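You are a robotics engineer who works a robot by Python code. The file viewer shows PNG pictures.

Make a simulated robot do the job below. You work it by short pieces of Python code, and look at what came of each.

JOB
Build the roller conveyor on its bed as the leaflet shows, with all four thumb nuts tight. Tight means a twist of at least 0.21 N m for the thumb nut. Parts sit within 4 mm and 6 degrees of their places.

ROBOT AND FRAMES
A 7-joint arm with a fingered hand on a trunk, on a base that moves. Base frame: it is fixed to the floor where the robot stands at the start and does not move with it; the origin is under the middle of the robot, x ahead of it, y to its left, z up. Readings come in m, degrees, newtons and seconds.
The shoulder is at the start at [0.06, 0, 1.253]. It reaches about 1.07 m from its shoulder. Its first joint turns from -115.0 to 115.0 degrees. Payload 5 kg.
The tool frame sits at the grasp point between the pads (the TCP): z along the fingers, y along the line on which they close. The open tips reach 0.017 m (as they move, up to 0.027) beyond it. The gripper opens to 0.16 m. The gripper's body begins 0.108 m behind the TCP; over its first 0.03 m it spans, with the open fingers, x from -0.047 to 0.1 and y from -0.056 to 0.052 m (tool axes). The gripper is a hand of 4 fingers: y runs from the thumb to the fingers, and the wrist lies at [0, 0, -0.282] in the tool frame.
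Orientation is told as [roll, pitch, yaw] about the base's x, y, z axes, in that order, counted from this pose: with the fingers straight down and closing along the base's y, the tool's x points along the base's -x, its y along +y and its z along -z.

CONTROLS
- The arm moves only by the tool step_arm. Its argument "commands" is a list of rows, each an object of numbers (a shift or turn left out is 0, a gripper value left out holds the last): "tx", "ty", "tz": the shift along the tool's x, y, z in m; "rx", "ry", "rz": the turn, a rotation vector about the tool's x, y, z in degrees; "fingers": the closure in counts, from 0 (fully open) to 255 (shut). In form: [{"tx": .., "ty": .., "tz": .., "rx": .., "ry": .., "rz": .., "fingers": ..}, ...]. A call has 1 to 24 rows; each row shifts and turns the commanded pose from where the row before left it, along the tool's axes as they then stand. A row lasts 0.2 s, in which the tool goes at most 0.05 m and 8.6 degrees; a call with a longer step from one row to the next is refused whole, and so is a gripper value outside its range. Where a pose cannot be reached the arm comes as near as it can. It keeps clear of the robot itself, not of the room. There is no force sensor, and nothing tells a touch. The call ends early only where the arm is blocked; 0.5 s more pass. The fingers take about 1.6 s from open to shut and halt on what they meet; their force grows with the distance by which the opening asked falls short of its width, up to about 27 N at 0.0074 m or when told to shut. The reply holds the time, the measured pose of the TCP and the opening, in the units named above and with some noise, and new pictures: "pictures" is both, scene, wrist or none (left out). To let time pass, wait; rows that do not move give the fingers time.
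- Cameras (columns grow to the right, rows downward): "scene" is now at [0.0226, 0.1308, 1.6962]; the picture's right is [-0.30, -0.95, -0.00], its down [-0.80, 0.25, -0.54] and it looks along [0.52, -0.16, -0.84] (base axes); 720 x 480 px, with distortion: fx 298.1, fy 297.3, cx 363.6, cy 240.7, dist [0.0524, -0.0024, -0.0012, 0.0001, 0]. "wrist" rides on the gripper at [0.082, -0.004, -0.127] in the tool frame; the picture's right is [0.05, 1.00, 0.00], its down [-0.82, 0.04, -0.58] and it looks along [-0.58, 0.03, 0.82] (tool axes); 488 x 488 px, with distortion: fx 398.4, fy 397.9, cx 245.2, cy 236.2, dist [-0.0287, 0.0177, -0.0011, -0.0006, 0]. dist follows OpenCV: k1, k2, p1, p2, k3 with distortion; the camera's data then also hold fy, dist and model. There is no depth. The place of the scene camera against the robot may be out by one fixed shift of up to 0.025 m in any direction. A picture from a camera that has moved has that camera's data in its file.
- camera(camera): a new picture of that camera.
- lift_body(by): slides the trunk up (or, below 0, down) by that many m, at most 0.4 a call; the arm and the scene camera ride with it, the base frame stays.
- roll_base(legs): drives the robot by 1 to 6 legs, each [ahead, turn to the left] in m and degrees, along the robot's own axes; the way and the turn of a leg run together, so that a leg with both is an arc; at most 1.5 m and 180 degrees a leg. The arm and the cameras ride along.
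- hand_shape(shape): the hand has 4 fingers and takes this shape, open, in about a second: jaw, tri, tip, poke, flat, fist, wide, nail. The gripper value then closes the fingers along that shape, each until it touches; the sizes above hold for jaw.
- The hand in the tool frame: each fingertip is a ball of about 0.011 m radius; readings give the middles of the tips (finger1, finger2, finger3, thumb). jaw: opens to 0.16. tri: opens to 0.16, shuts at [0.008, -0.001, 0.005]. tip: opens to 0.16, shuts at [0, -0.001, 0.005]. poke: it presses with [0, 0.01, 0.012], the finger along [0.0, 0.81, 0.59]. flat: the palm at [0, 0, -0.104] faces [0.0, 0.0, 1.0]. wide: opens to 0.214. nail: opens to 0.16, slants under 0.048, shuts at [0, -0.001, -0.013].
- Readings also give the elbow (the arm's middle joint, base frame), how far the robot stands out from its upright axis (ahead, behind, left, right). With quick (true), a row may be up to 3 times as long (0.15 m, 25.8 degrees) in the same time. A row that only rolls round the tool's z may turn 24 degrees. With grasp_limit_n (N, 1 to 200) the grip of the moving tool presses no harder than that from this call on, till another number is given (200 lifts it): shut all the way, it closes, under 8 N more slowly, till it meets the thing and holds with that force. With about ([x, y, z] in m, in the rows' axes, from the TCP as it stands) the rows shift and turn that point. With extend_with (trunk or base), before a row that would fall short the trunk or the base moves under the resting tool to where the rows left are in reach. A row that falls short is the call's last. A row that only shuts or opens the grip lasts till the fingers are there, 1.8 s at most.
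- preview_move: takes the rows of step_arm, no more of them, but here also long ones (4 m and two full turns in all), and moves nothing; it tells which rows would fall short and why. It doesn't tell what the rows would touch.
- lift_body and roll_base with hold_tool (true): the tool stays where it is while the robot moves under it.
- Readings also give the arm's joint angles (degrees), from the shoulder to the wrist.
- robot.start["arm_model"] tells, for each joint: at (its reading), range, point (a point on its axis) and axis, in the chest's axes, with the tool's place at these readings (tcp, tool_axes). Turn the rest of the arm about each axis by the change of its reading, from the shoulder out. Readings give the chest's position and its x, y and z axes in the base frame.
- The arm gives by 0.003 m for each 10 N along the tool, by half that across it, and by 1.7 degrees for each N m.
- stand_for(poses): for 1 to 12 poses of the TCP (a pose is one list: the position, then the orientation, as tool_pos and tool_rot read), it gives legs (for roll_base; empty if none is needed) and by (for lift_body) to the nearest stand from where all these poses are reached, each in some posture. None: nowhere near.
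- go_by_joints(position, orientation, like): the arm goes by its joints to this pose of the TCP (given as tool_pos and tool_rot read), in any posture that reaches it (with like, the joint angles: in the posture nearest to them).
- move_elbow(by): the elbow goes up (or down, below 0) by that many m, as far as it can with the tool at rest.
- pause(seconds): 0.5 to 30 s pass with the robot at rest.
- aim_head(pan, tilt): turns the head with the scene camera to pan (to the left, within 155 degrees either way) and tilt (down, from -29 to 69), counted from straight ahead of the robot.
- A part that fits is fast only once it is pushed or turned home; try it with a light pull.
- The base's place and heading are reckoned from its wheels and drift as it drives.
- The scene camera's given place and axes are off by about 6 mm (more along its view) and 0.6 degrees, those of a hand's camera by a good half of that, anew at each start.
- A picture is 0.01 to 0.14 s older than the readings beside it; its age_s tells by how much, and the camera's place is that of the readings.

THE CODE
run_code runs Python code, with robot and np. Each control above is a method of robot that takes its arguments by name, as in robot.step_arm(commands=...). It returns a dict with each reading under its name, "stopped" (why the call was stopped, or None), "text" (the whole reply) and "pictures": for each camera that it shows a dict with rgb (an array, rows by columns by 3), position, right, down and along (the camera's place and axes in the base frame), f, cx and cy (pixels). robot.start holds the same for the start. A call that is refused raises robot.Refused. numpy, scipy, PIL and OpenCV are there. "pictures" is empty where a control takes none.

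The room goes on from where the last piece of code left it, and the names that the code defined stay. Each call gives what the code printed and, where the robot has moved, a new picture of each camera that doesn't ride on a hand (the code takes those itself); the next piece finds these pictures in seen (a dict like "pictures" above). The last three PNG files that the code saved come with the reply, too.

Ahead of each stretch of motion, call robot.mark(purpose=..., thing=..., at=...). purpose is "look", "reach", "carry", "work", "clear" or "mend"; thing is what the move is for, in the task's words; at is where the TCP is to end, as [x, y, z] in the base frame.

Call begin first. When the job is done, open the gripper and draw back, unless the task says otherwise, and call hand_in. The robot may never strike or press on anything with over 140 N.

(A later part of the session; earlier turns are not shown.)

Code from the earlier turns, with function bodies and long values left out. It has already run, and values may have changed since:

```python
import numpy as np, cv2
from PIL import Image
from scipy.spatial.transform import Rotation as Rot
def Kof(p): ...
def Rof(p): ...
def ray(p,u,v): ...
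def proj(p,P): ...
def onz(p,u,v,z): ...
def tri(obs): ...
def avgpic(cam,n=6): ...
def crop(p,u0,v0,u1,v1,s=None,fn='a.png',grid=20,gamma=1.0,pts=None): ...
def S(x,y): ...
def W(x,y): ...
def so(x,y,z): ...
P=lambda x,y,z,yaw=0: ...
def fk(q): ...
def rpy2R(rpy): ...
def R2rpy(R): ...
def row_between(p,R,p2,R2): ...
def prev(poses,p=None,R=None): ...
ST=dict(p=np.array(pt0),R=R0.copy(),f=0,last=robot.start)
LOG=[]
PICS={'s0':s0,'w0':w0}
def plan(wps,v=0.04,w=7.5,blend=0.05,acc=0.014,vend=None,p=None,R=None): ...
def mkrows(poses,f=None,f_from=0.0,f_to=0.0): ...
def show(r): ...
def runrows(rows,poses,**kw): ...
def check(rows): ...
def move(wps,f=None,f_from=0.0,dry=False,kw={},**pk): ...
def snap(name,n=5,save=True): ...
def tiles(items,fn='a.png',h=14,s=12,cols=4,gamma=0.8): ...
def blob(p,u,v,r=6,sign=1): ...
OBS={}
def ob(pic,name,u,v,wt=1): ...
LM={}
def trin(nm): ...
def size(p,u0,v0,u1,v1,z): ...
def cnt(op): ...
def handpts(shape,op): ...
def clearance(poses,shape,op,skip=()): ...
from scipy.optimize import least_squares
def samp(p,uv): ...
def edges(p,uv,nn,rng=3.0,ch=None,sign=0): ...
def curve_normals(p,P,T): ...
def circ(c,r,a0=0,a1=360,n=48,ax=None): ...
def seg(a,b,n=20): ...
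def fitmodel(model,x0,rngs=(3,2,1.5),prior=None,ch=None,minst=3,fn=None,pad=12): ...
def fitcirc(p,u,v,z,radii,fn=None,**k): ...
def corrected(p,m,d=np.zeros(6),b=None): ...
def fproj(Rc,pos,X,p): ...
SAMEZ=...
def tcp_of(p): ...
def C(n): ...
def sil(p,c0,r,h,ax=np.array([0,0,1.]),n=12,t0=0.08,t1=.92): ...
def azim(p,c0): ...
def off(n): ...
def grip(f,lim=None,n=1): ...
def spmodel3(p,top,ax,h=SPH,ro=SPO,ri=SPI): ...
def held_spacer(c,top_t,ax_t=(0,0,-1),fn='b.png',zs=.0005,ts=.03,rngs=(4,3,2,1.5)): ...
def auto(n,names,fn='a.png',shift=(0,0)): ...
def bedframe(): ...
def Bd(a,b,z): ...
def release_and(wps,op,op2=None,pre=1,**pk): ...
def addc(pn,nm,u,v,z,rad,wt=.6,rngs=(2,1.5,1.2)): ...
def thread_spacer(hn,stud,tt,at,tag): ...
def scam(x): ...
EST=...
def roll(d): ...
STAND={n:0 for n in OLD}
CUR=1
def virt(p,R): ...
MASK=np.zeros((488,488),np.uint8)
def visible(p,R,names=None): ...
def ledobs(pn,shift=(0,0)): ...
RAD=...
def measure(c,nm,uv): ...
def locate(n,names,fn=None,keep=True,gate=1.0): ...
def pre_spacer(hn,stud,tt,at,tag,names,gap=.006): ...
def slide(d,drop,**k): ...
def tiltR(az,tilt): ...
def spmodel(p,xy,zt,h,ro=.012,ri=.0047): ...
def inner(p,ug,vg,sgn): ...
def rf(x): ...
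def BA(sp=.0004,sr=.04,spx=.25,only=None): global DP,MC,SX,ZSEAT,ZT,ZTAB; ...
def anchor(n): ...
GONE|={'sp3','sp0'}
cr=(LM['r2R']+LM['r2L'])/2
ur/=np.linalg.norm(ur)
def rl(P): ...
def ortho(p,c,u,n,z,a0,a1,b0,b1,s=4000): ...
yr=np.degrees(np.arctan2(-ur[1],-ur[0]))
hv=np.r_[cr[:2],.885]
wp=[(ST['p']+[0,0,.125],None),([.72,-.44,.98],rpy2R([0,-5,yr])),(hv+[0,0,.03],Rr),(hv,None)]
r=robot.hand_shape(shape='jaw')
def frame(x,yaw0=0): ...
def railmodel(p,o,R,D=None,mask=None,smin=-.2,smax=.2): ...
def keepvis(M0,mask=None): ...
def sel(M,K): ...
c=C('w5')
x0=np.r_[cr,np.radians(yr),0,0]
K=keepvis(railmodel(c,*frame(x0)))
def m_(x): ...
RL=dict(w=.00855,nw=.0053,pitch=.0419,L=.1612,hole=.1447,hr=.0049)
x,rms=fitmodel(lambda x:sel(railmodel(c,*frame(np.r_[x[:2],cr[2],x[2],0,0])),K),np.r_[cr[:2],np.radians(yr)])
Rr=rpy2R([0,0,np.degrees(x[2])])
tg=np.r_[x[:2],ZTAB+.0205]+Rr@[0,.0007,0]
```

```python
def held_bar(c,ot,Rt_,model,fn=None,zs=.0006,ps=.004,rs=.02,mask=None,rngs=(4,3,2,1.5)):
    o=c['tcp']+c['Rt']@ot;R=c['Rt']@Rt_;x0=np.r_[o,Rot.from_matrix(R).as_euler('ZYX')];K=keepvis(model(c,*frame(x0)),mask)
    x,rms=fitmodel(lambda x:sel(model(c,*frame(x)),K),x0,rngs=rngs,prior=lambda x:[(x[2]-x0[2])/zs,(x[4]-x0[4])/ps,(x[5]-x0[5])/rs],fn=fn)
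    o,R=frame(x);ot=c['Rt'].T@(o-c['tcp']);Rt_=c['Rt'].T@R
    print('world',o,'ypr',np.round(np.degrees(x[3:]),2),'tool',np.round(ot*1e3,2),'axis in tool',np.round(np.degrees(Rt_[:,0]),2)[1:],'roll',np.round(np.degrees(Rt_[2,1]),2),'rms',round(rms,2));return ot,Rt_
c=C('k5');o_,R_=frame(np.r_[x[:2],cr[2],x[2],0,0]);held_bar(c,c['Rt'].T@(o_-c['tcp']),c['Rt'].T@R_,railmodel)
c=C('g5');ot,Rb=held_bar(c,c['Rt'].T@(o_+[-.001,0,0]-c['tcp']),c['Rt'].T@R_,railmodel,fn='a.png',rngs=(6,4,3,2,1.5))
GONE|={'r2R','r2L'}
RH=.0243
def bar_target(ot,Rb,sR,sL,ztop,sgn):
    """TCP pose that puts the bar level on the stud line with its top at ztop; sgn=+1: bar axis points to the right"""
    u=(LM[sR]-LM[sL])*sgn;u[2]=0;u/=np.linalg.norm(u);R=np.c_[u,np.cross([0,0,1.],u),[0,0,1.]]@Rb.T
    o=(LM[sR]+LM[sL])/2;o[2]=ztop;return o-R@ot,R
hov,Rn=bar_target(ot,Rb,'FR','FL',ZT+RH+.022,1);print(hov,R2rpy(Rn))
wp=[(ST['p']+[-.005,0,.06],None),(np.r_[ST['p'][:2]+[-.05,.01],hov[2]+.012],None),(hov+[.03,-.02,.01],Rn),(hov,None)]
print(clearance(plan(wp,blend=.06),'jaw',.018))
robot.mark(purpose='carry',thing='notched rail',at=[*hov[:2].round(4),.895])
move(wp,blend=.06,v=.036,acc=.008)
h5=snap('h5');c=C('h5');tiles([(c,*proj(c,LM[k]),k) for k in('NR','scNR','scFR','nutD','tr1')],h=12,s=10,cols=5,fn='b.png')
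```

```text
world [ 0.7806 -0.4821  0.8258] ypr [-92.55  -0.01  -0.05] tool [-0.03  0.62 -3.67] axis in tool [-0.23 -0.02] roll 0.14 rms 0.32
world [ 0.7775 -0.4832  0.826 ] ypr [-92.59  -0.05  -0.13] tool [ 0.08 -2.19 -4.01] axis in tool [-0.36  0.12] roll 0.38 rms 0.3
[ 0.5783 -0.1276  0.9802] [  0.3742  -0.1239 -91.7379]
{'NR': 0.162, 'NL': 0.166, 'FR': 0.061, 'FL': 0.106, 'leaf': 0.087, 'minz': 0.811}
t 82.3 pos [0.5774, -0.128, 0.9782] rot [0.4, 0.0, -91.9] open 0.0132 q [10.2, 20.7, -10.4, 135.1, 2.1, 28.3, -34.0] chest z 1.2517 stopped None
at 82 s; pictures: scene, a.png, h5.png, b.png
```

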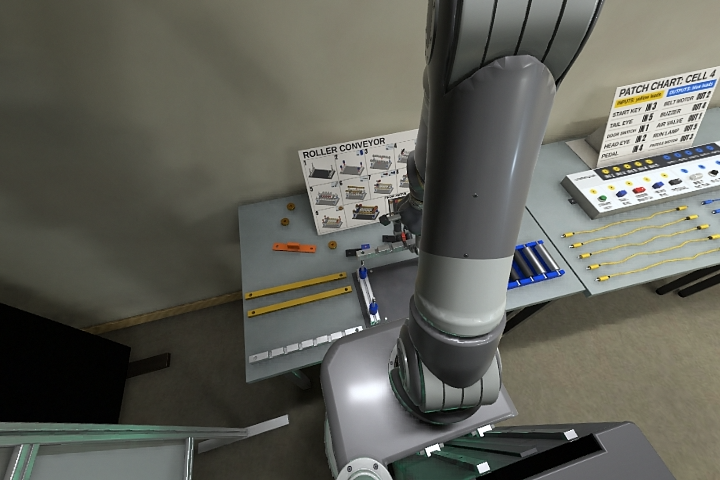

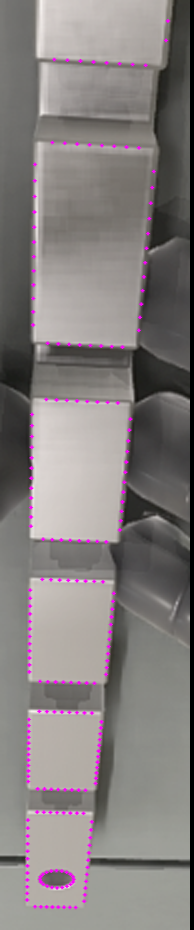

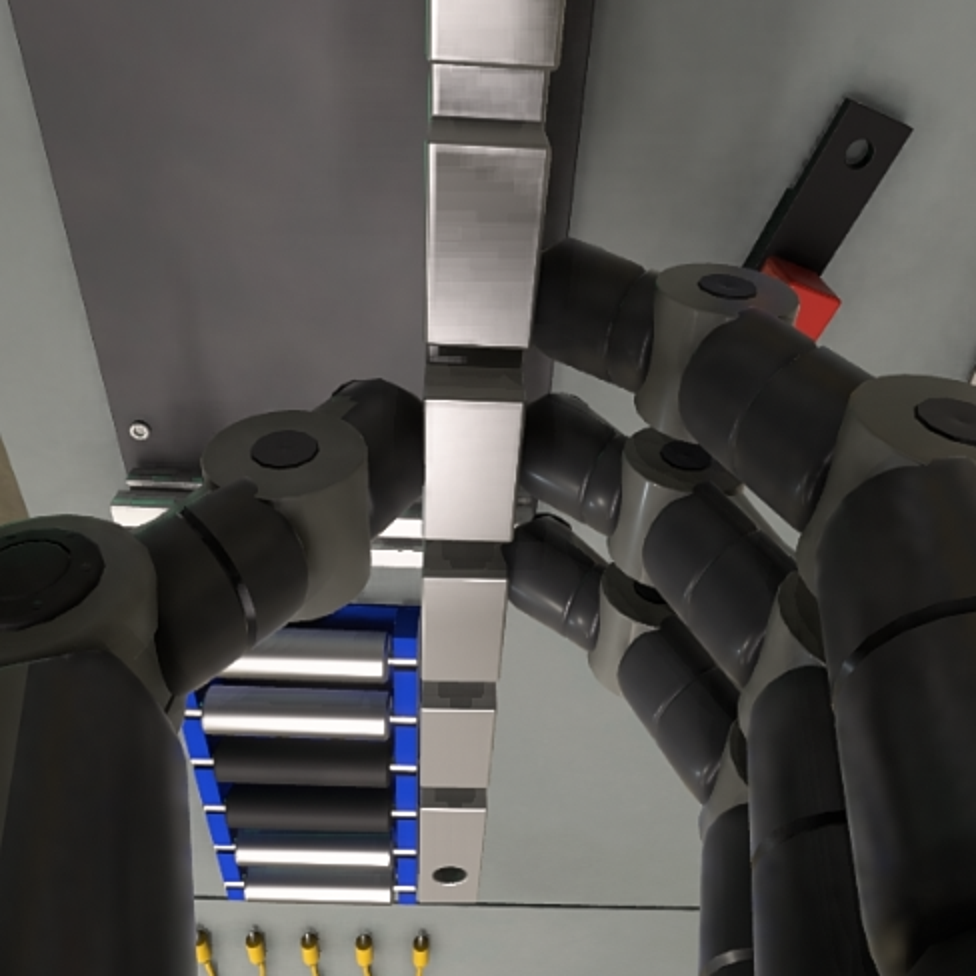

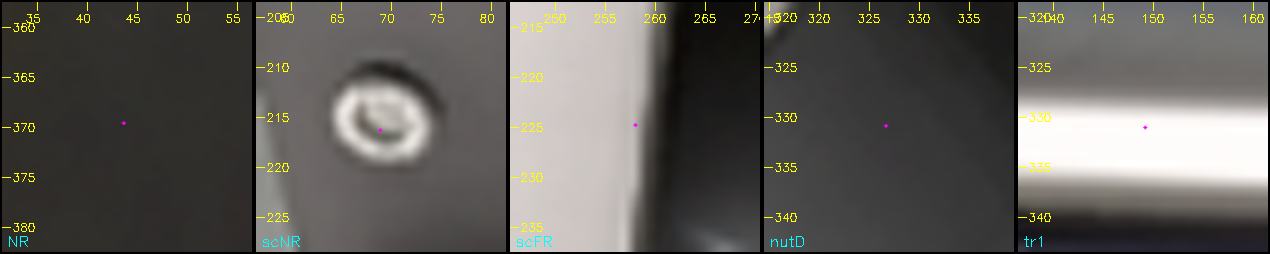

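```python
NEW=[];zb=ZTAB+.010
addc('w0','rdH',405.5,320.3,zb,[.0046],.5);addc('w1','rdH',258.6,253,zb,[.0046],.6);addc('j3','rdH',352.5,359.3,zb,[.0046],.6);addc('h5','rdH',429,76,zb,[.0046],.7)
addc('w1','blH',363.5,246.8,zb,[.0046],.6);addc('h3','blH',378,112,zb,[.0046],.7);addc('i3','blH',384,123,zb,[.0046],.7);addc('j3','blH',441.5,194,zb,[.0046],.7);addc('j2','blH',242,417,zb,[.0046],.4)
RAD['rdH']=RAD['blH']=.0047;SAMEZ.append(['rdH','blH'])
auto('h5',['scNR'],fn=None);tiles(NEW,h=12,s=10,cols=5)
BA(only=['h5','j3','h3','i3']);print(LM['rdH'],LM['blH'],ZTAB)
def plate_edges(p,a,b0,b1,z=None,n=30): return (p,*seg(Bd(a,b0,z or ZTAB+.002),Bd(a,b1,z or ZTAB+.002),n))
for n,a,b0,b1 in[('h3',-.094,0,.10),('i3',-.094,0,.09),('h5',-.094,-.09,.075),('w1',.094,-.11,.11),('h3',.094,-.11,-.03),('h3',.094,.09,.12),('h2',.094,-.0,.04),('w0',.094,-.11,-.03),('h5',.094,0,.08)]:
    cc=C(n);x,rms=fitmodel(lambda x:[(cc,*seg(Bd(x[0],b0,ZTAB+.002),Bd(x[1],b1,ZTAB+.002),30))],[a,a],rngs=(5,3,2));print(n,a,x*1e3,round(rms,2))
```

```text
scNR [ 69.15 215.46] pred diff [ 0.25 -0.82]
cost 34.6 n 102 mount mm [2.524  1.5572 4.7652] deg [-0.0256 -0.1223 -0.034 ] ZT 0.9375 stands {0: [-0.01, -1.38, -0.15, 0.01, 0.01, -0.15]}
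h3 d [-0.22 -0.08 -0.05] [-0.    0.01 -0.  ] {'FL': [0.0, -0.0], 'FR': [-0.1, 0.2], 'nutD': [0.1, -0.1], 'r2L': [-0.2, -0.1], 'nutC': [0.0, 0.2], 'y1R': [-0.2, 0.0], 'scFR': [0.2, -0.2], 'led': [0.0, 0.1], 'blH': [-0.0, -0.1]}
h5 d [-0.19 -0.42  0.03] [-0.01  0.01 -0.01] {'rdH': [-0.1, 0.1], 'scNR': [-0.0, 0.0]}
i3 d [-0.27  0.35  0.32] [-0.    0.02  0.  ] {'FR': [-0.1, 0.5], 'nutD': [0.2, -0.0], 'r2L': [-0.2, -0.3], 'scFR': [0.1, -0.2], 'led': [0.0, -0.0], 'y1R': [0.1, -0.2], 'blH': [-0.2, 0.0]}
j3 d [ 0.48  0.23 -0.33] [-0.01 -0.   -0.  ] {'FL': [0.0, -0.1], 'scFR': [0.0, 0.1], 'y1R': [0.1, 0.1], 'y2R': [-0.0, -0.0], 'rdH': [-0.0, -0.2], 'blH': [0.1, 0.0]}
[ 0.7085 -0.109   0.8104] [0.6906 0.0317 0.8104] 0.801019468857751
h3 -0.094 [-95.1169 -94.8966] 0.11
i3 -0.094 [-94.7853 -94.8611] 0.07
h5 -0.094 [-94.9243 -94.8558] 0.11
w1 0.094 [94.9914 94.8821] 0.12
h3 0.094 [94.9365 94.8359] 0.08
h3 0.094 [94.9442 94.9536] 0.09
h2 0.094 [94.6404 97.9616] 0.65
w0 0.094 [94.8879 94.81  ] 0.1
h5 0.094 [94.6783 94.6726] 0.1
at 82 s; pictures: a.png
```

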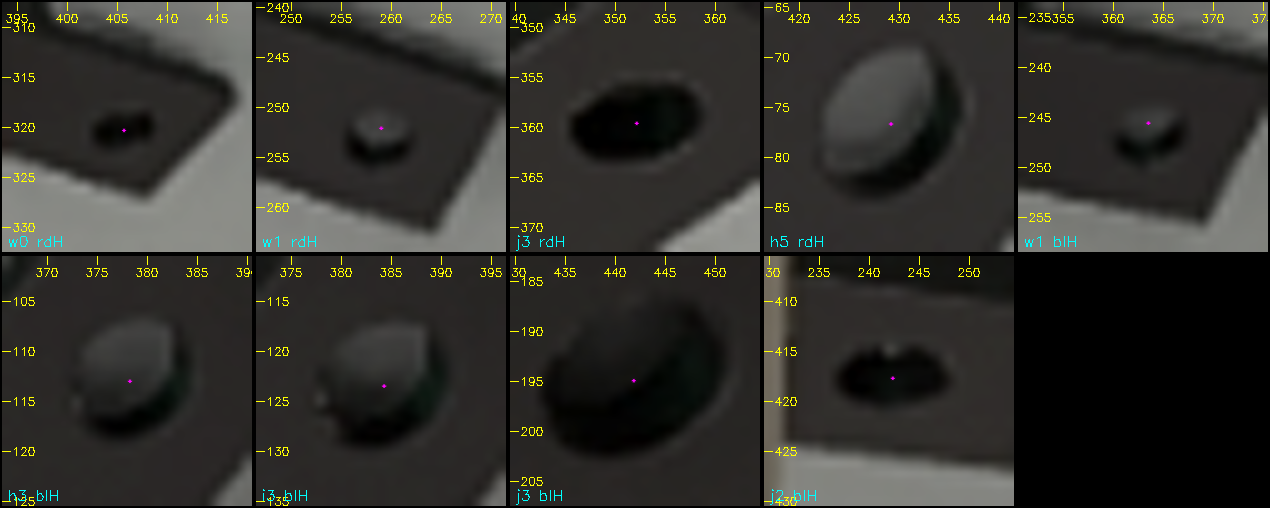

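```python
def bar_err(c,ot,Rb,sR,sL,H,sgn=1,hole=.1448):
    o=c['tcp']+c['Rt']@ot;R=c['Rt']@Rb;out=[]
    for s,k in((sR,sgn),(sL,-sgn)):
        P=o+R[:,0]*k*hole-R[:,2]*H;out.append(LM[s]-P);print(s,'stud minus hole (bottom) mm',np.round(out[-1]*1e3,2))
    return out
c=C('h5');ot,Rb=held_bar(c,ot,Rb,railmodel,fn='a.png',zs=.001,ps=.01)
bar_err(c,ot,Rb,'FR','FL',RH);
```

```text
world [ 0.5749 -0.1273  0.9813] ypr [-92.16   0.55  -0.9 ] tool [-0.17 -1.82 -3.42] axis in tool [-0.4   0.52] roll 1.33 rms 0.35
FR stud minus hole (bottom) mm [  2.    -0.35 -18.17]
FL stud minus hole (bottom) mm [  1.67  -0.3  -20.81]
at 82 s; pictures: a.png
```

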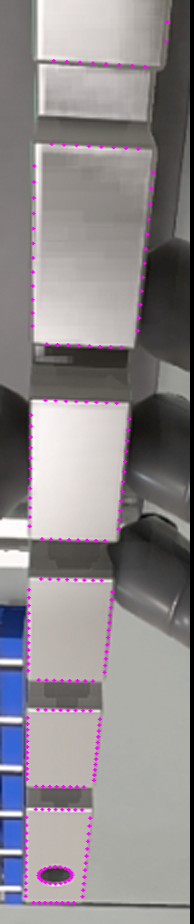

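```python
def barview(c,ot,Rb,fn='a.png',s=5500,a0=-.085,a1=.17):
    o=c['tcp']+c['Rt']@ot;R=c['Rt']@Rb;im=ortho(c,o,R[:,0],R[:,1],0,a0,a1,-.02,.02,s=s)
    for t in(-.009,0,.009):
        y=int(round((t+.02)*s))
        for x in range(0,im.shape[1],12):cv2.line(im,(x,y),(x+2,y),(255,0,255),1)
    cv2.circle(im,(int(round((.1448-a0)*s)),int(round(.02*s))),int(.0049*s),(0,255,0),1)
    return im
ims=[barview(c,ot,Rb)]
for n in('g5','k5'):
    cc=C(n);a,b=held_bar(cc,ot+([0,.0025,0] if n=='k5' else 0),Rb,railmodel,zs=.001,ps=.01);ims.append(barview(cc,a,b))
Image.fromarray(np.vstack(ims)).save('a.png')
```

```text
world [ 0.7777 -0.4834  0.8255] ypr [-92.6   -0.06  -0.76] tool [-0.07 -1.97 -3.58] axis in tool [-0.37  0.11] roll 1.01 rms 0.32
world [ 0.7809 -0.4822  0.8254] ypr [-92.55  -0.02  -0.61] tool [-0.18  0.83 -3.27] axis in tool [-0.23 -0.02] roll 0.7 rms 0.32
at 82 s; pictures: a.png
```

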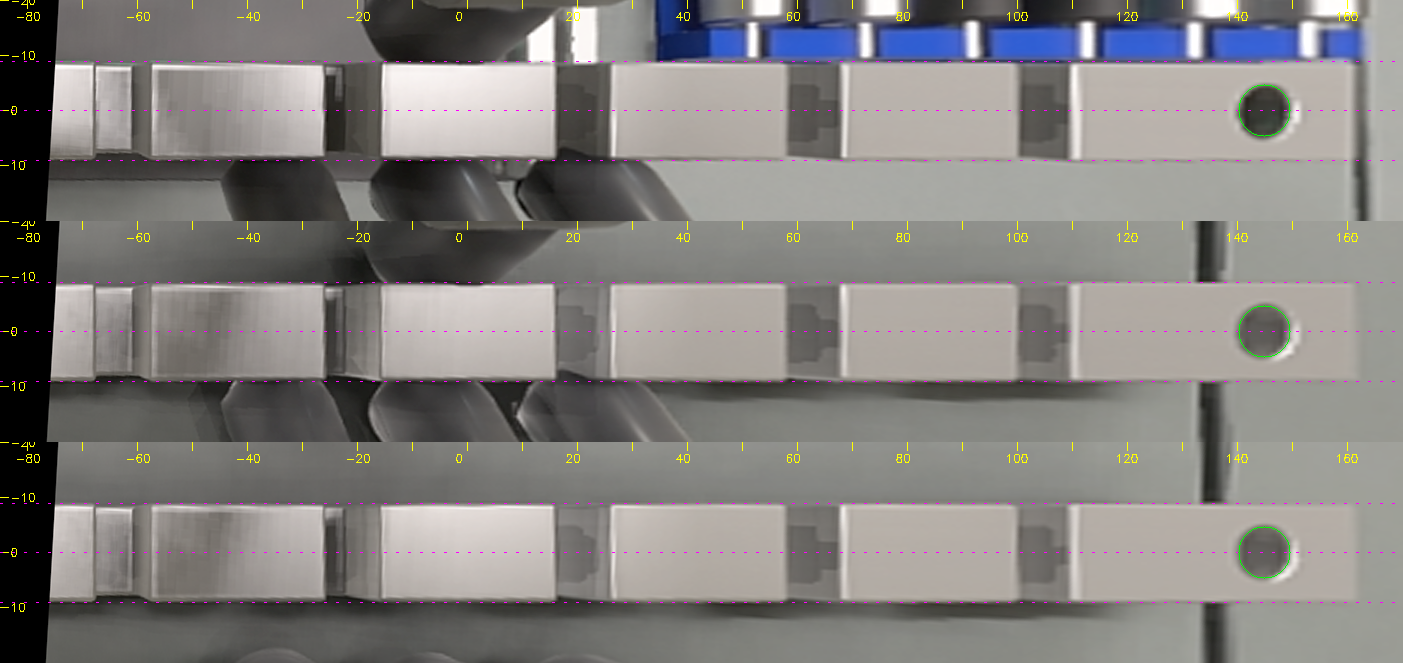

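```python
def locate(n,names,lines=(),fn=None,keep=True,gate=.9,sp=.0005,sr=.05,d0=None):
    DP.pop(n,None);STAND.setdefault(n,CUR)
    for k in [k for k in OBS if k[0]==n]:del OBS[k]
    d=np.zeros(6) if d0 is None else np.array(d0,float);names=[k for k in names if k not in GONE]
    for it in range(3):
        c=corrected(PICS[n],MC,d);O={};LL=[]
        for nm in names:
            uv=proj(c,LM[nm])
            if uv.min()<9 or uv.max()>478:continue
            try:
                u,wt=measure(c,nm,uv)
                if np.isfinite(u).all():O[nm]=(u,wt)
            except Exception:pass
        for a,b in lines:
            P,T=seg(a,b,16);uv,nn=curve_normals(c,P,T);o,st=edges(c,uv,nn,3 if it==0 else 2);ok=(st>3)&(uv.min(1)>5)&(uv.max(1)<482);LL.append((P[ok],(uv+o[:,None]*nn)[ok],nn[ok]))
        X=np.array([LM[k] for k in O]).reshape(-1,3);U=np.array([v[0] for v in O.values()]).reshape(-1,2);Wt=np.array([v[1] for v in O.values()]).reshape(-1,1)
        def f(d):
            c=corrected(PICS[n],MC,d);r=[d[:3]/sp,d[3:]/np.radians(sr)]
            if len(X):r.append(((np.atleast_2d(proj(c,X))-U)*Wt/.25).ravel())
            for P,e,nn in LL:
                if len(P)>1:r.append(((proj(c,P)-e)*nn).sum(1)/.6)
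            return np.concatenate(r)
        d=least_squares(f,d,loss='soft_l1' if it==0 else 'cauchy',f_scale=2,x_scale=1e-3).x
    DP[n]=d;c=C(n);e=np.atleast_2d(proj(c,X))-U if len(X) else []
    if keep:
        for (k,(u,wt)),ee in zip(O.items(),e):
            if np.abs(ee).max()<gate:ob(n,k,*u,wt)
    print(n,'tcp',c['tcp'],np.round(R2rpy(c['Rt']),2),'d',np.round(d[:3]*1e3,2),np.round(np.degrees(d[3:]),2),{k:np.round(a,1).tolist() for k,a in zip(O,e)},[round(float(np.median(((proj(c,P)-e_)*nn).sum(1))),2) for P,e_,nn in LL if len(P)>1])
    if fn and O:tiles([(c,*v[0],k,[v[0]]) for k,v in O.items()],fn=fn,h=12,s=10,cols=5)
    return c
def PL(a,b0,b1):return (Bd(a,b0,ZTAB+.002),Bd(a,b1,ZTAB+.002))
def unroll(Rb,deg):return Rb@Rot.from_euler('x',deg,degrees=True).as_matrix()
c=locate('h5',['scNR','rdH'],[PL(-.0949,-.09,.075),PL(.0949,0,.08)])
ot,Rb=held_bar(c,ot,unroll(Rb,.6),railmodel,zs=.001,ps=.01,rs=.002);bar_err(c,ot,Rb,'FR','FL',RH)
anchor('h5');p1,Rn=bar_target(ot,Rb,'FR','FL',ZT+RH+.005,1)
move([(p1+[0,0,.006],Rn),(p1,None)],v=.012,acc=.005,blend=.003)
snap('i5',save=False);c=locate('i5',['scNR','rdH'],[PL(-.0949,-.09,.07),PL(.0949,0,.075)])
ot,Rb=held_bar(c,ot,Rb,railmodel,zs=.001,ps=.01,rs=.002);e=bar_err(c,ot,Rb,'FR','FL',RH)
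```

```text
h5 tcp [ 0.5769 -0.1271  0.978 ] [  0.43   0.02 -91.78] d [-0.04 -0.37  0.22] [-0.01  0.01 -0.01] {'scNR': [-0.1, -0.0], 'rdH': [-0.4, 0.1]} [0.0, -0.11]
world [ 0.5751 -0.1272  0.9814] ypr [-92.19   0.54  -0.31] tool [-0.18 -1.79 -3.4 ] axis in tool [-0.42  0.52] roll 0.74 rms 0.35
FR stud minus hole (bottom) mm [  1.64  -0.38 -18.33]
FL stud minus hole (bottom) mm [  1.17  -0.33 -20.96]
t 83.6 pos [0.5797, -0.1283, 0.9653] rot [0.7, -0.5, -91.8] open 0.0132 q [10.2, 22.5, -10.1, 135.4, 3.1, 25.3, -33.2] chest z 1.2517 stopped None
i5 tcp [ 0.578  -0.1279  0.9653] [  0.64  -0.53 -91.73] d [-0.01  0.37 -0.3 ] [ 0.01 -0.    0.  ] {'scNR': [0.1, -0.1], 'rdH': [-0.2, -0.1]} [0.0, -0.03]
world [ 0.5762 -0.128   0.9687] ypr [-92.14  -0.03  -0.1 ] tool [-0.2  -1.81 -3.36] axis in tool [-0.41  0.5 ] roll 0.74 rms 0.33
FR stud minus hole (bottom) mm [ 0.32  0.65 -7.02]
FL stud minus hole (bottom) mm [ 0.12  0.68 -6.76]
at 84 s; pictures: scene
```

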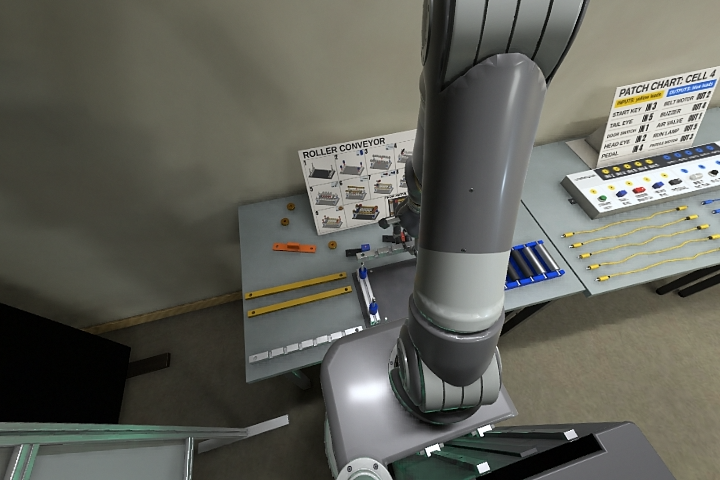

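```python
d=(e[0]+e[1])/2
slide(d,-d[2]+.009,v=.008)
snap('i5b');c=locate('i5b',['scNR','rdH'],[PL(-.0949,-.09,.06),PL(.0949,0,.07)])
o2,R2=held_bar(c,ot,Rb,railmodel,zs=.001,ps=.01,rs=.002);e=bar_err(c,o2,R2,'FR','FL',RH);print(ST['p'])
```

```text
t 84.9 pos [0.5791, -0.1267, 0.95] rot [0.6, -0.5, -91.7] open 0.0131 q [11.0, 25.0, -9.0, 135.3, 4.7, 22.5, -33.1] chest z 1.2517 stopped None
i5b tcp [ 0.5778 -0.1263  0.9494] [  0.66  -0.55 -91.7 ] d [-0.27  0.24  0.16] [ 0.01  0.02 -0.01] {'scNR': [0.0, -0.1], 'rdH': [-0.3, -0.1]} [0.14, -0.06]
world [ 0.5759 -0.1265  0.9523] ypr [-92.25  -0.31  -0.09] tool [-0.34 -1.87 -3.  ] axis in tool [-0.55  0.23] roll 0.76 rms 0.27
FR stud minus hole (bottom) mm [ 0.85 -0.7   8.59]
FL stud minus hole (bottom) mm [ 0.08 -0.65 10.3 ]
[ 0.5784 -0.1266  0.9476]
at 85 s; pictures: scene, i5b.png
```

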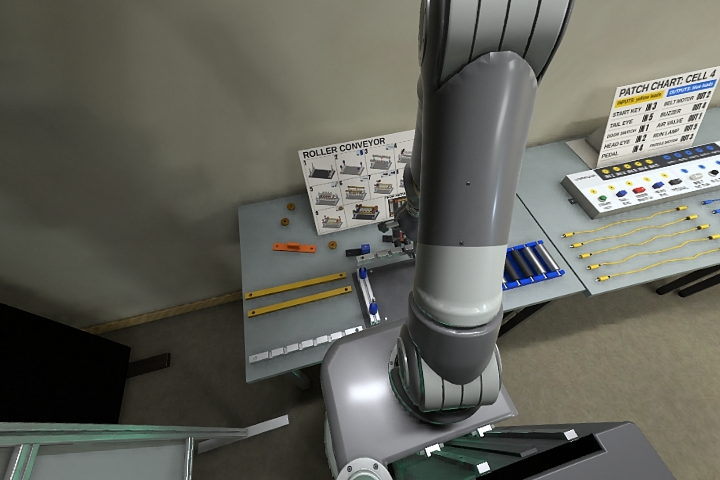

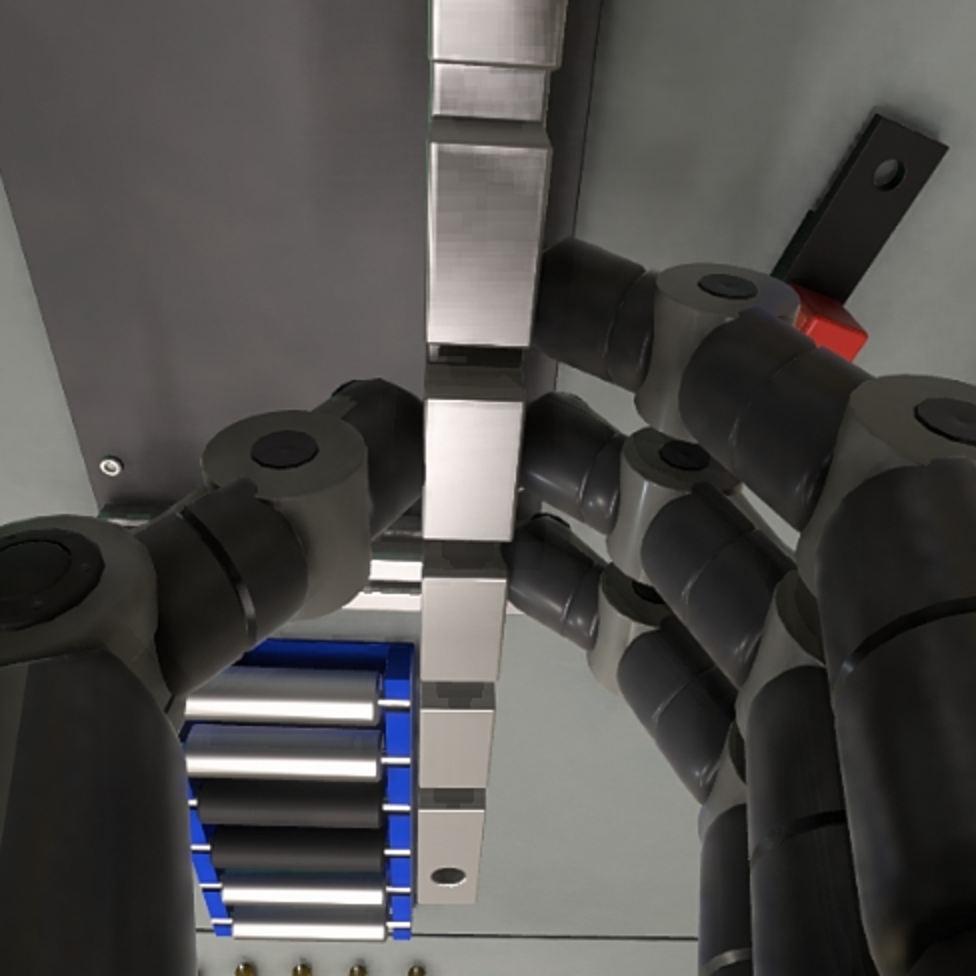

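```python
d=(e[0]+e[1])/2
slide(d*.8,.065-d[2],v=.014)
snap('j5');c=locate('j5',['scNR','rdH'],[PL(-.0949,-.05,.01)])
o2,R2=held_bar(c,o2,R2,railmodel,zs=.001,ps=.01,rs=.002);e=bar_err(c,o2,R2,'FR','FL',RH);print(ST['p'])
```

```text
t 86.6 pos [0.5781, -0.1286, 0.8969] rot [0.7, -0.5, -91.8] open 0.0131 q [14.7, 33.7, -5.2, 134.0, 8.9, 13.8, -33.0] chest z 1.2518 stopped None
j5 tcp [ 0.5772 -0.1283  0.896 ] [  0.67  -0.51 -91.78] d [-0.74  0.04  0.33] [-0.    0.02 -0.01] {'scNR': [-0.1, 10.4]} []
world [ 0.5753 -0.1284  0.8991] ypr [-92.37  -0.11  -0.09] tool [-0.26 -1.91 -3.15] axis in tool [-0.6   0.39] roll 0.76 rms 0.35
FR stud minus hole (bottom) mm [ 1.81  1.11 62.34]
FL stud minus hole (bottom) mm [ 0.43  1.18 63.03]
[ 0.5788 -0.1271  0.892 ]
at 87 s; pictures: scene, j5.png
```

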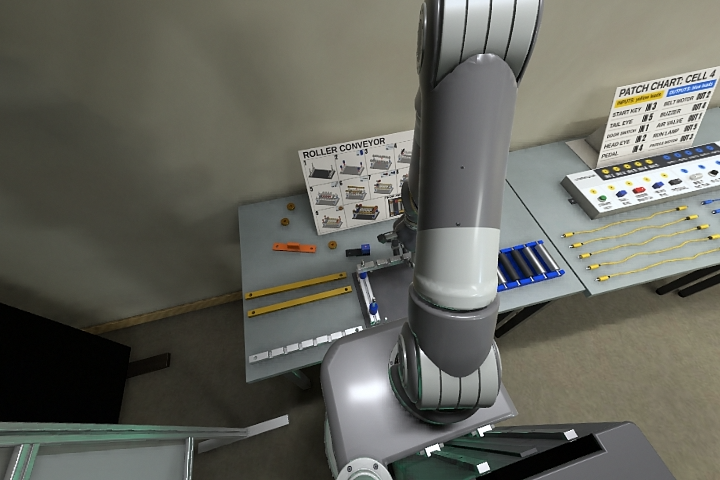

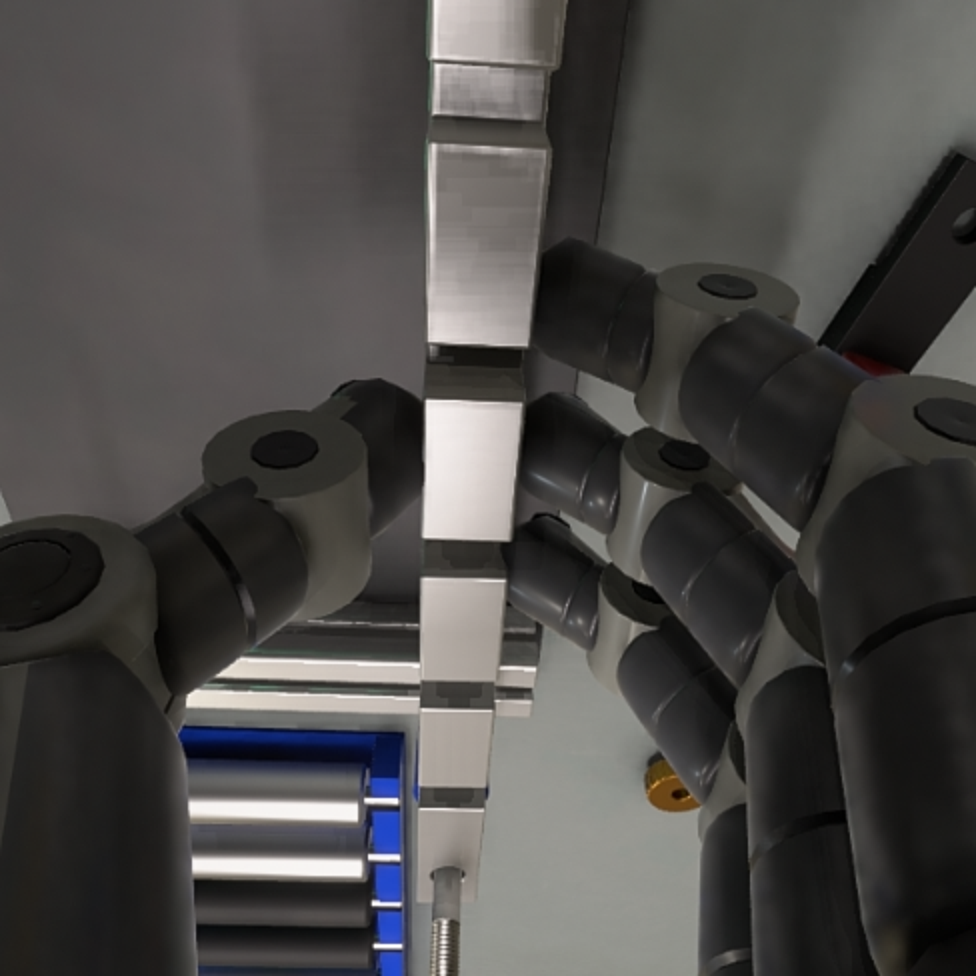

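```python
c=locate('j5',['nutD'],[PL(.0949,0.0,.045)],keep=False)
robot.mark(purpose='clear',thing='notched rail',at=[.578,-.127,.98])
grip(cnt(.04))
r1c=(LM['r1R']+np.r_[EST['r1L'][:2]+[.0012,-.0012],LM['r1R'][2]])/2;u1=LM['r1R']-r1c;y1=np.degrees(np.arctan2(u1[1],u1[0]));print(r1c,y1)
Rr=rpy2R([0,0,y1]);hv=np.r_[r1c[:2]+[.14,0],.885]
wp=[(ST['p']+[0,0,.09],None),([.575,.13,.985],Rr),(hv+[0,0,.02],None),(hv,None)]
print(clearance(plan(wp,blend=[.045,.06,.015]),'jaw',.04))
robot.mark(purpose='reach',thing='notched rail',at=[*r1c[:2].round(4),.822])
move(wp,blend=[.045,.06,.015],v=.045)
snap('m1');c=locate('m1',['y1R','y2R'])
for n in PICS:STAND.setdefault(n,CUR)
def roll(d):
    global CUR
    for n in PICS:STAND.setdefault(n,CUR)
    C0=np.array(ST['last']['chest axes']).T;c0=np.array(ST['last']['chest position'])
    r=robot.roll_base(legs=[[d,0]]);ST['last']=r;LOG.append(r['text']);show(r);print(r['robot x, y, heading'],r['chest position'],r['chest axes'])
    C1=np.array(r['chest axes']).T;c1=np.array(r['chest position']);Q=Rot.from_matrix(C1@C0.T).as_matrix()
    ST['p']=c1+Q@(ST['p']-c0);ST['R']=Q@ST['R'];CUR+=1;STAND.pop('_',None);return r
roll(-.14)
w6=snap('w6');c=C('w6');print(c['tcp'],ST['p'])
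```

```text
j5 tcp [ 0.5786 -0.1283  0.8958] [  0.7   -0.52 -91.76] d [ 0.63 -0.01  0.19] [-0.01 -0.01  0.01] {'nutD': [0.3, 0.1]} [-0.04]
t 88.0 pos [0.5806, -0.1267, 0.8957] rot [0.7, -0.5, -91.8] open 0.0395 q [14.7, 33.9, -5.1, 133.9, 9.0, 13.6, -32.9] chest z 1.2517 stopped None
[[0.0298, 0.0293, 0.0066], [-0.0003, 0.0309, 0.0078], [-0.0303, 0.0303, 0.0059], [-0.0003, -0.0331, 0.0043]]
[0.4285 0.2284 0.8254] -92.21426239870492
{'NR': 0.145, 'NL': 0.079, 'FR': 0.104, 'FL': 0.033, 'leaf': 0.192, 'minz': 0.867}
t 91.5 pos [0.5666, 0.2267, 0.8851] rot [0.0, 0.0, -92.4] open 0.0398 q [-38.8, 37.7, -5.5, 127.1, 8.0, 18.1, 20.0] chest z 1.2522 stopped None
m1 tcp [0.568  0.2258 0.8851] [  0.05   0.04 -92.41] d [ 0.34 -0.13  0.12] [-0.   -0.    0.01] {'y1R': [-0.0, -0.0], 'y2R': [0.1, 0.1]} []
t 93.0 pos [0.425, 0.2262, 0.8862] rot [0.1, 0.0, -92.4] open 0.0398 q [-38.8, 37.6, -5.5, 127.2, 8.0, 18.1, 20.0] chest z 1.2531 stopped None
[0.0246, -0.0019, -0.1] [0.0219, 0.0, 1.2531] [[1.0, -0.0038, 0.0006], [0.0038, 1.0, -0.0001], [-0.0006, 0.0001, 1.0]]
[0.4238 0.2258 0.8858] [0.4238 0.2288 0.8861]
at 93 s; pictures: scene, m1.png, w6.png
```

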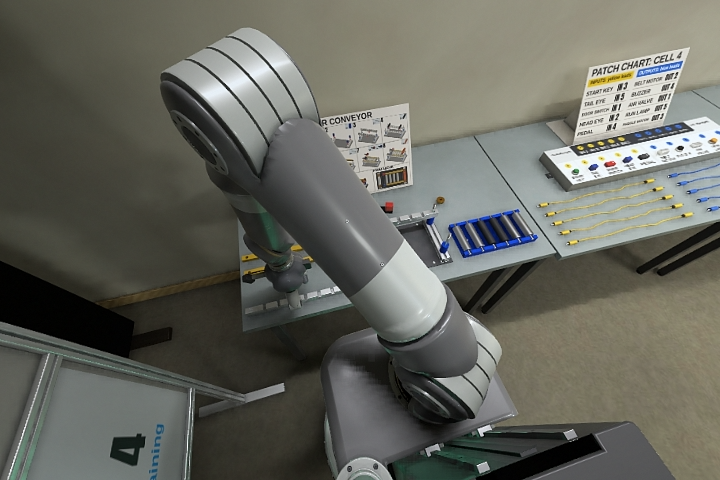

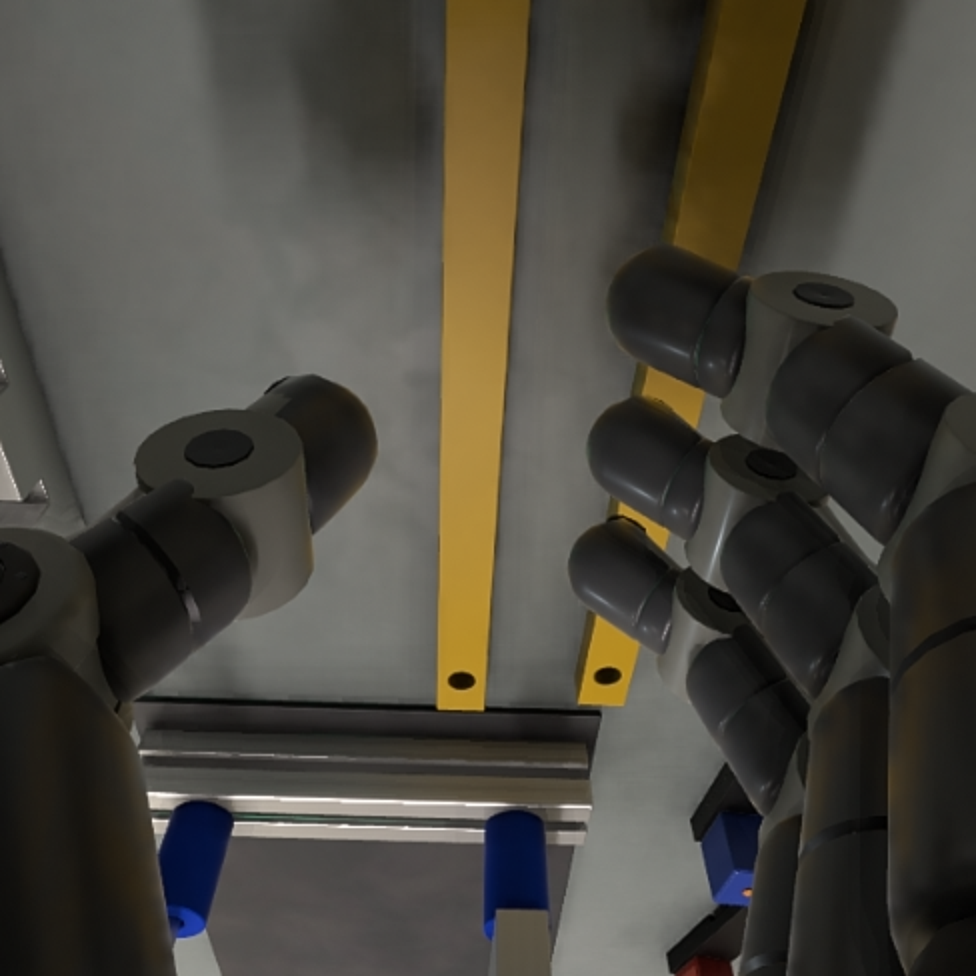

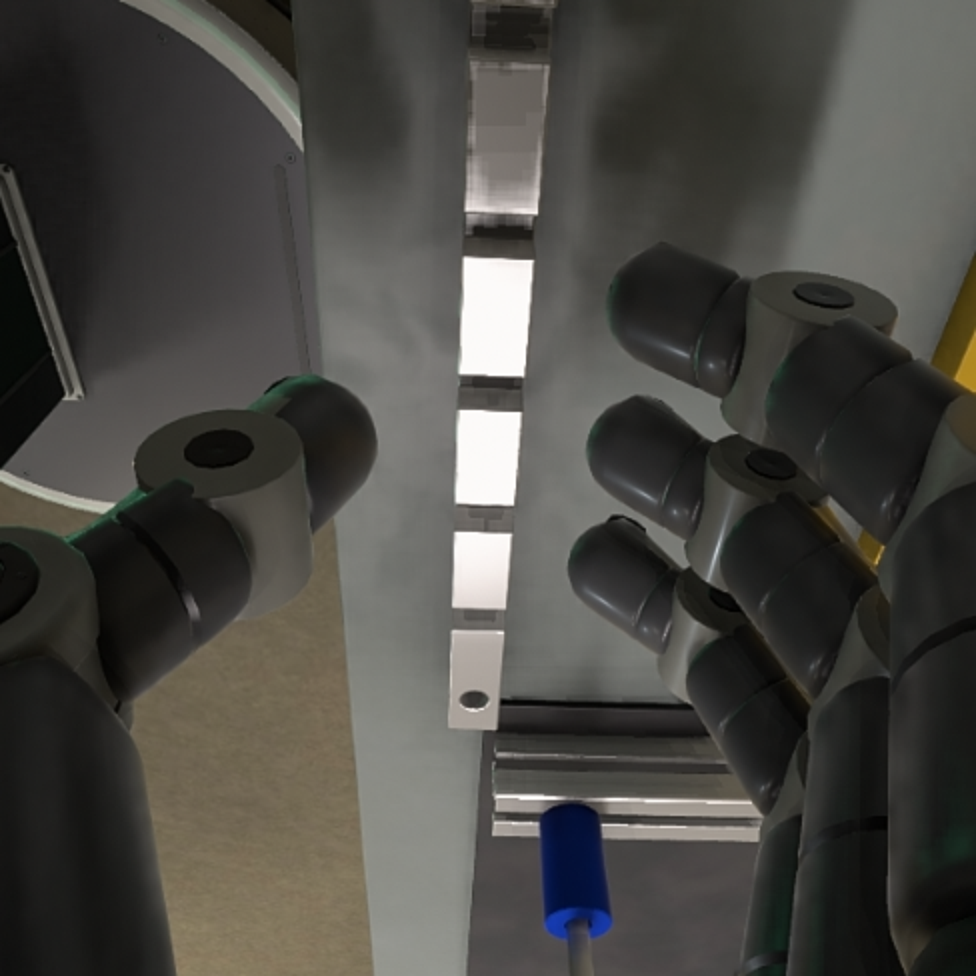

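```python
c=C('w6');hR=fitcirc(c,236.8,350,LM['r1R'][2],[.0049])
ob('w6','r1R',*hR[0],.5);print(hR[1],LM['r1R'])
x0=np.r_[hR[1][:2]-.1448*np.array([np.cos(np.radians(y1)),np.sin(np.radians(y1))]),LM['r1R'][2],np.radians(y1),0,0];K=keepvis(railmodel(c,*frame(x0)))
x,rms=fitmodel(lambda x:sel(railmodel(c,*frame(np.r_[x[:2],x0[2],x[2],0,0])),K),x0[[0,1,3]],fn='a.png',rngs=(4,3,2,1.5));print(x[:2],np.degrees(x[2]),rms)
anchor('w6');Rr=rpy2R([0,0,np.degrees(x[2])]);tg=np.r_[x[:2],ZTAB+.0205]+Rr@[0,.0018,0];print(tg)
robot.mark(purpose='reach',thing='notched rail',at=tg.tolist())
move([(tg+[0,0,.03],Rr),(tg,None)],f=cnt(.034),v=.02,acc=.006,blend=.01)
grip(255,200)
g6=snap('g6');c=C('g6');o_,R_=frame(np.r_[x[:2],x0[2],x[2],0,0])
ot,Rb=held_bar(c,c['Rt'].T@(o_-c['tcp']),c['Rt'].T@R_,railmodel,fn='a.png',rngs=(5,4,3,2,1.5),rs=.004)
```

```text
[0.4212 0.0826 0.005 ] [0.4229 0.0831 0.8254]
[0.4267 0.2274] -92.18286817902084 0.23445722040100253
[0.4285 0.2273 0.8215]
t 94.8 pos [0.4304, 0.2273, 0.8209] rot [0.0, 0.0, -92.4] open 0.0346 q [-36.2, 47.7, -2.9, 123.3, 10.6, 10.7, 20.7] chest z 1.2525 stopped None
t 96.5 pos [0.4303, 0.2272, 0.8209] rot [0.1, 0.0, -92.4] open 0.0148 q [-36.2, 47.7, -2.9, 123.3, 10.6, 10.6, 20.7] chest z 1.2525 stopped None
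[[0.0305, 0.0144, 0.0074], [0.0, 0.0146, 0.0061], [-0.0302, 0.0147, 0.008], [0.0002, -0.0225, 0.0036]]
world [0.427  0.2279 0.8253] ypr [-92.49  -0.07  -0.  ] tool [ 0.62 -3.21 -4.71] axis in tool [-0.09 -0.08] roll 0.06 rms 0.29
at 96 s; pictures: scene, g6.png, a.png
```

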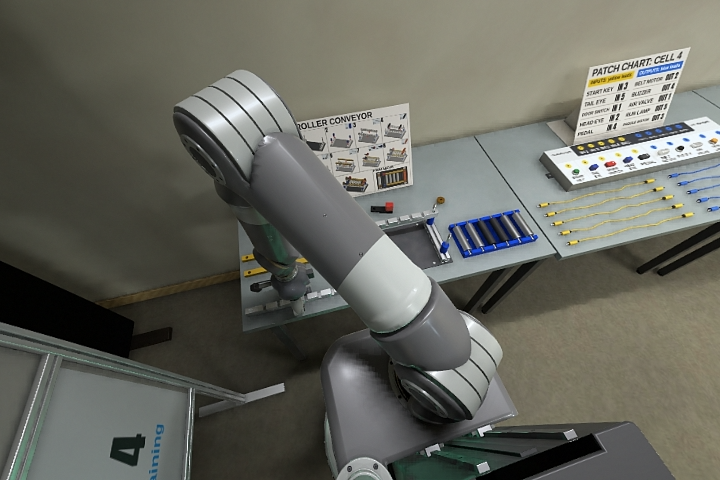

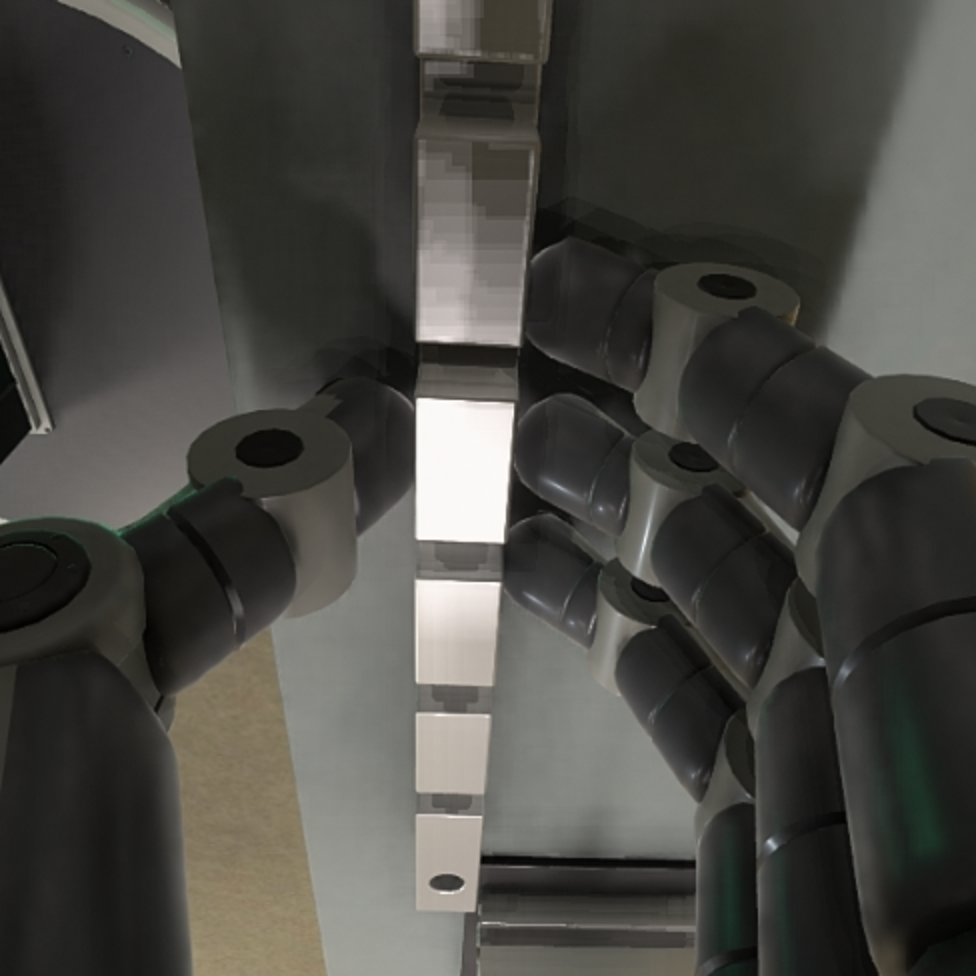

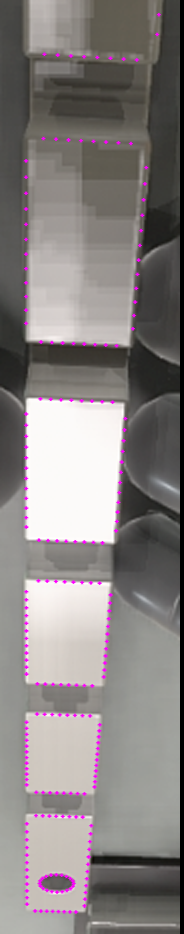

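```python
GONE|={'r1R'}
MASK_TIP=MASK.copy();MASKJ=np.zeros((488,488),np.uint8)
cv2.fillPoly(MASKJ,[np.int32([(0,255),(90,215),(165,185),(205,190),(205,0),(280,0),(272,120),(400,130),(420,180),(488,185),(488,488),(345,488),(340,395),(290,320),(255,300),(242,458),(205,458),(205,245),(180,300),(85,355),(97,488),(0,488)])],1);MASK=MASKJ
best=[]
for x_ in(.43,.45,.47,.49):
    for y_ in(.1,.06,.03,0,-.03,-.06):
        v=[k for k in visible(np.array([x_,y_,1.0]),Rr) if k not in GONE];best.append((len(v),x_,y_,v))
for b in sorted(best,reverse=True)[:8]:print(b)
```

```text
(7, 0.49, 0.06, ['NR', 'FR', 'scNL', 'scNR', 'tr2', 'y2R', 'y1R'])
(7, 0.49, 0.03, ['NR', 'FR', 'NL', 'scNL', 'scNR', 'y2R', 'y1R'])
(6, 0.49, 0, ['NR', 'FR', 'NL', 'FL', 'scNL', 'scFL'])
(6, 0.49, -0.03, ['NR', 'FR', 'NL', 'FL', 'scNL', 'scFL'])
(5, 0.49, 0.1, ['scNR', 'tr2', 'y2R', 'y1R', 'blH'])
(5, 0.47, 0.06, ['NR', 'FR', 'tr2', 'y2R', 'y1R'])
(5, 0.45, 0.06, ['NR', 'tr1', 'tr2', 'y2R', 'y1R'])
(5, 0.43, 0.03, ['NR', 'scFL', 'tr1', 'tr2', 'y2R'])
at 96 s; pictures: none, as the robot has not moved
```

```python
hov,Rn=bar_target(ot,Rb,'NR','NL',ZT+RH+.02,1);print(hov,R2rpy(Rn))
via=np.array([.482,-.015,.995])
wp=[(np.r_[ST['p'][:2]+[.012,0],.995],None),(via,Rn)]
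ps=plan(wp,blend=.05,v=.036,acc=.008);print(clearance(ps,'jaw',.018),[np.round(p,3).tolist() for p,R in ps])
robot.mark(purpose='carry',thing='notched rail',at=[*hov[:2].round(4),.895])
move(wp,blend=.05,v=.036,acc=.008)
v6=snap('v6');c=C('v6');tiles([(c,*proj(c,LM[k]),k) for k in('NR','FR','NL','FL','scNL','scFL','scNR')],h=12,s=10,cols=4,fn='b.png')
```

```text
[ 0.4578 -0.1236  0.9771] [  0.0552   0.0763 -92.0034]
{'NR': 0.218, 'NL': 0.036, 'FR': 0.227, 'FL': 0.078, 'leaf': 0.335, 'minz': 0.807} [[0.429, 0.227, 0.825], [0.43, 0.227, 0.837], [0.431, 0.227, 0.855], [0.433, 0.227, 0.88], [0.435, 0.227, 0.912], [0.437, 0.227, 0.946], [0.44, 0.221, 0.974], [0.444, 0.204, 0.99], [0.449, 0.175, 0.995], [0.455, 0.142, 0.995], [0.461, 0.108, 0.995], [0.467, 0.075, 0.995], [0.472, 0.043, 0.995], [0.476, 0.018, 0.995], [0.479, -0.0, 0.995], [0.481, -0.011, 0.995], [0.482, -0.015, 0.995]]
t 100.4 pos [0.4845, -0.0152, 0.995] rot [0.0, 0.1, -92.0] open 0.0149 q [-9.2, 21.4, -12.4, 130.1, 0.8, 34.0, -17.7] chest z 1.2525 stopped None
at 100 s; pictures: scene, v6.png, b.png
```

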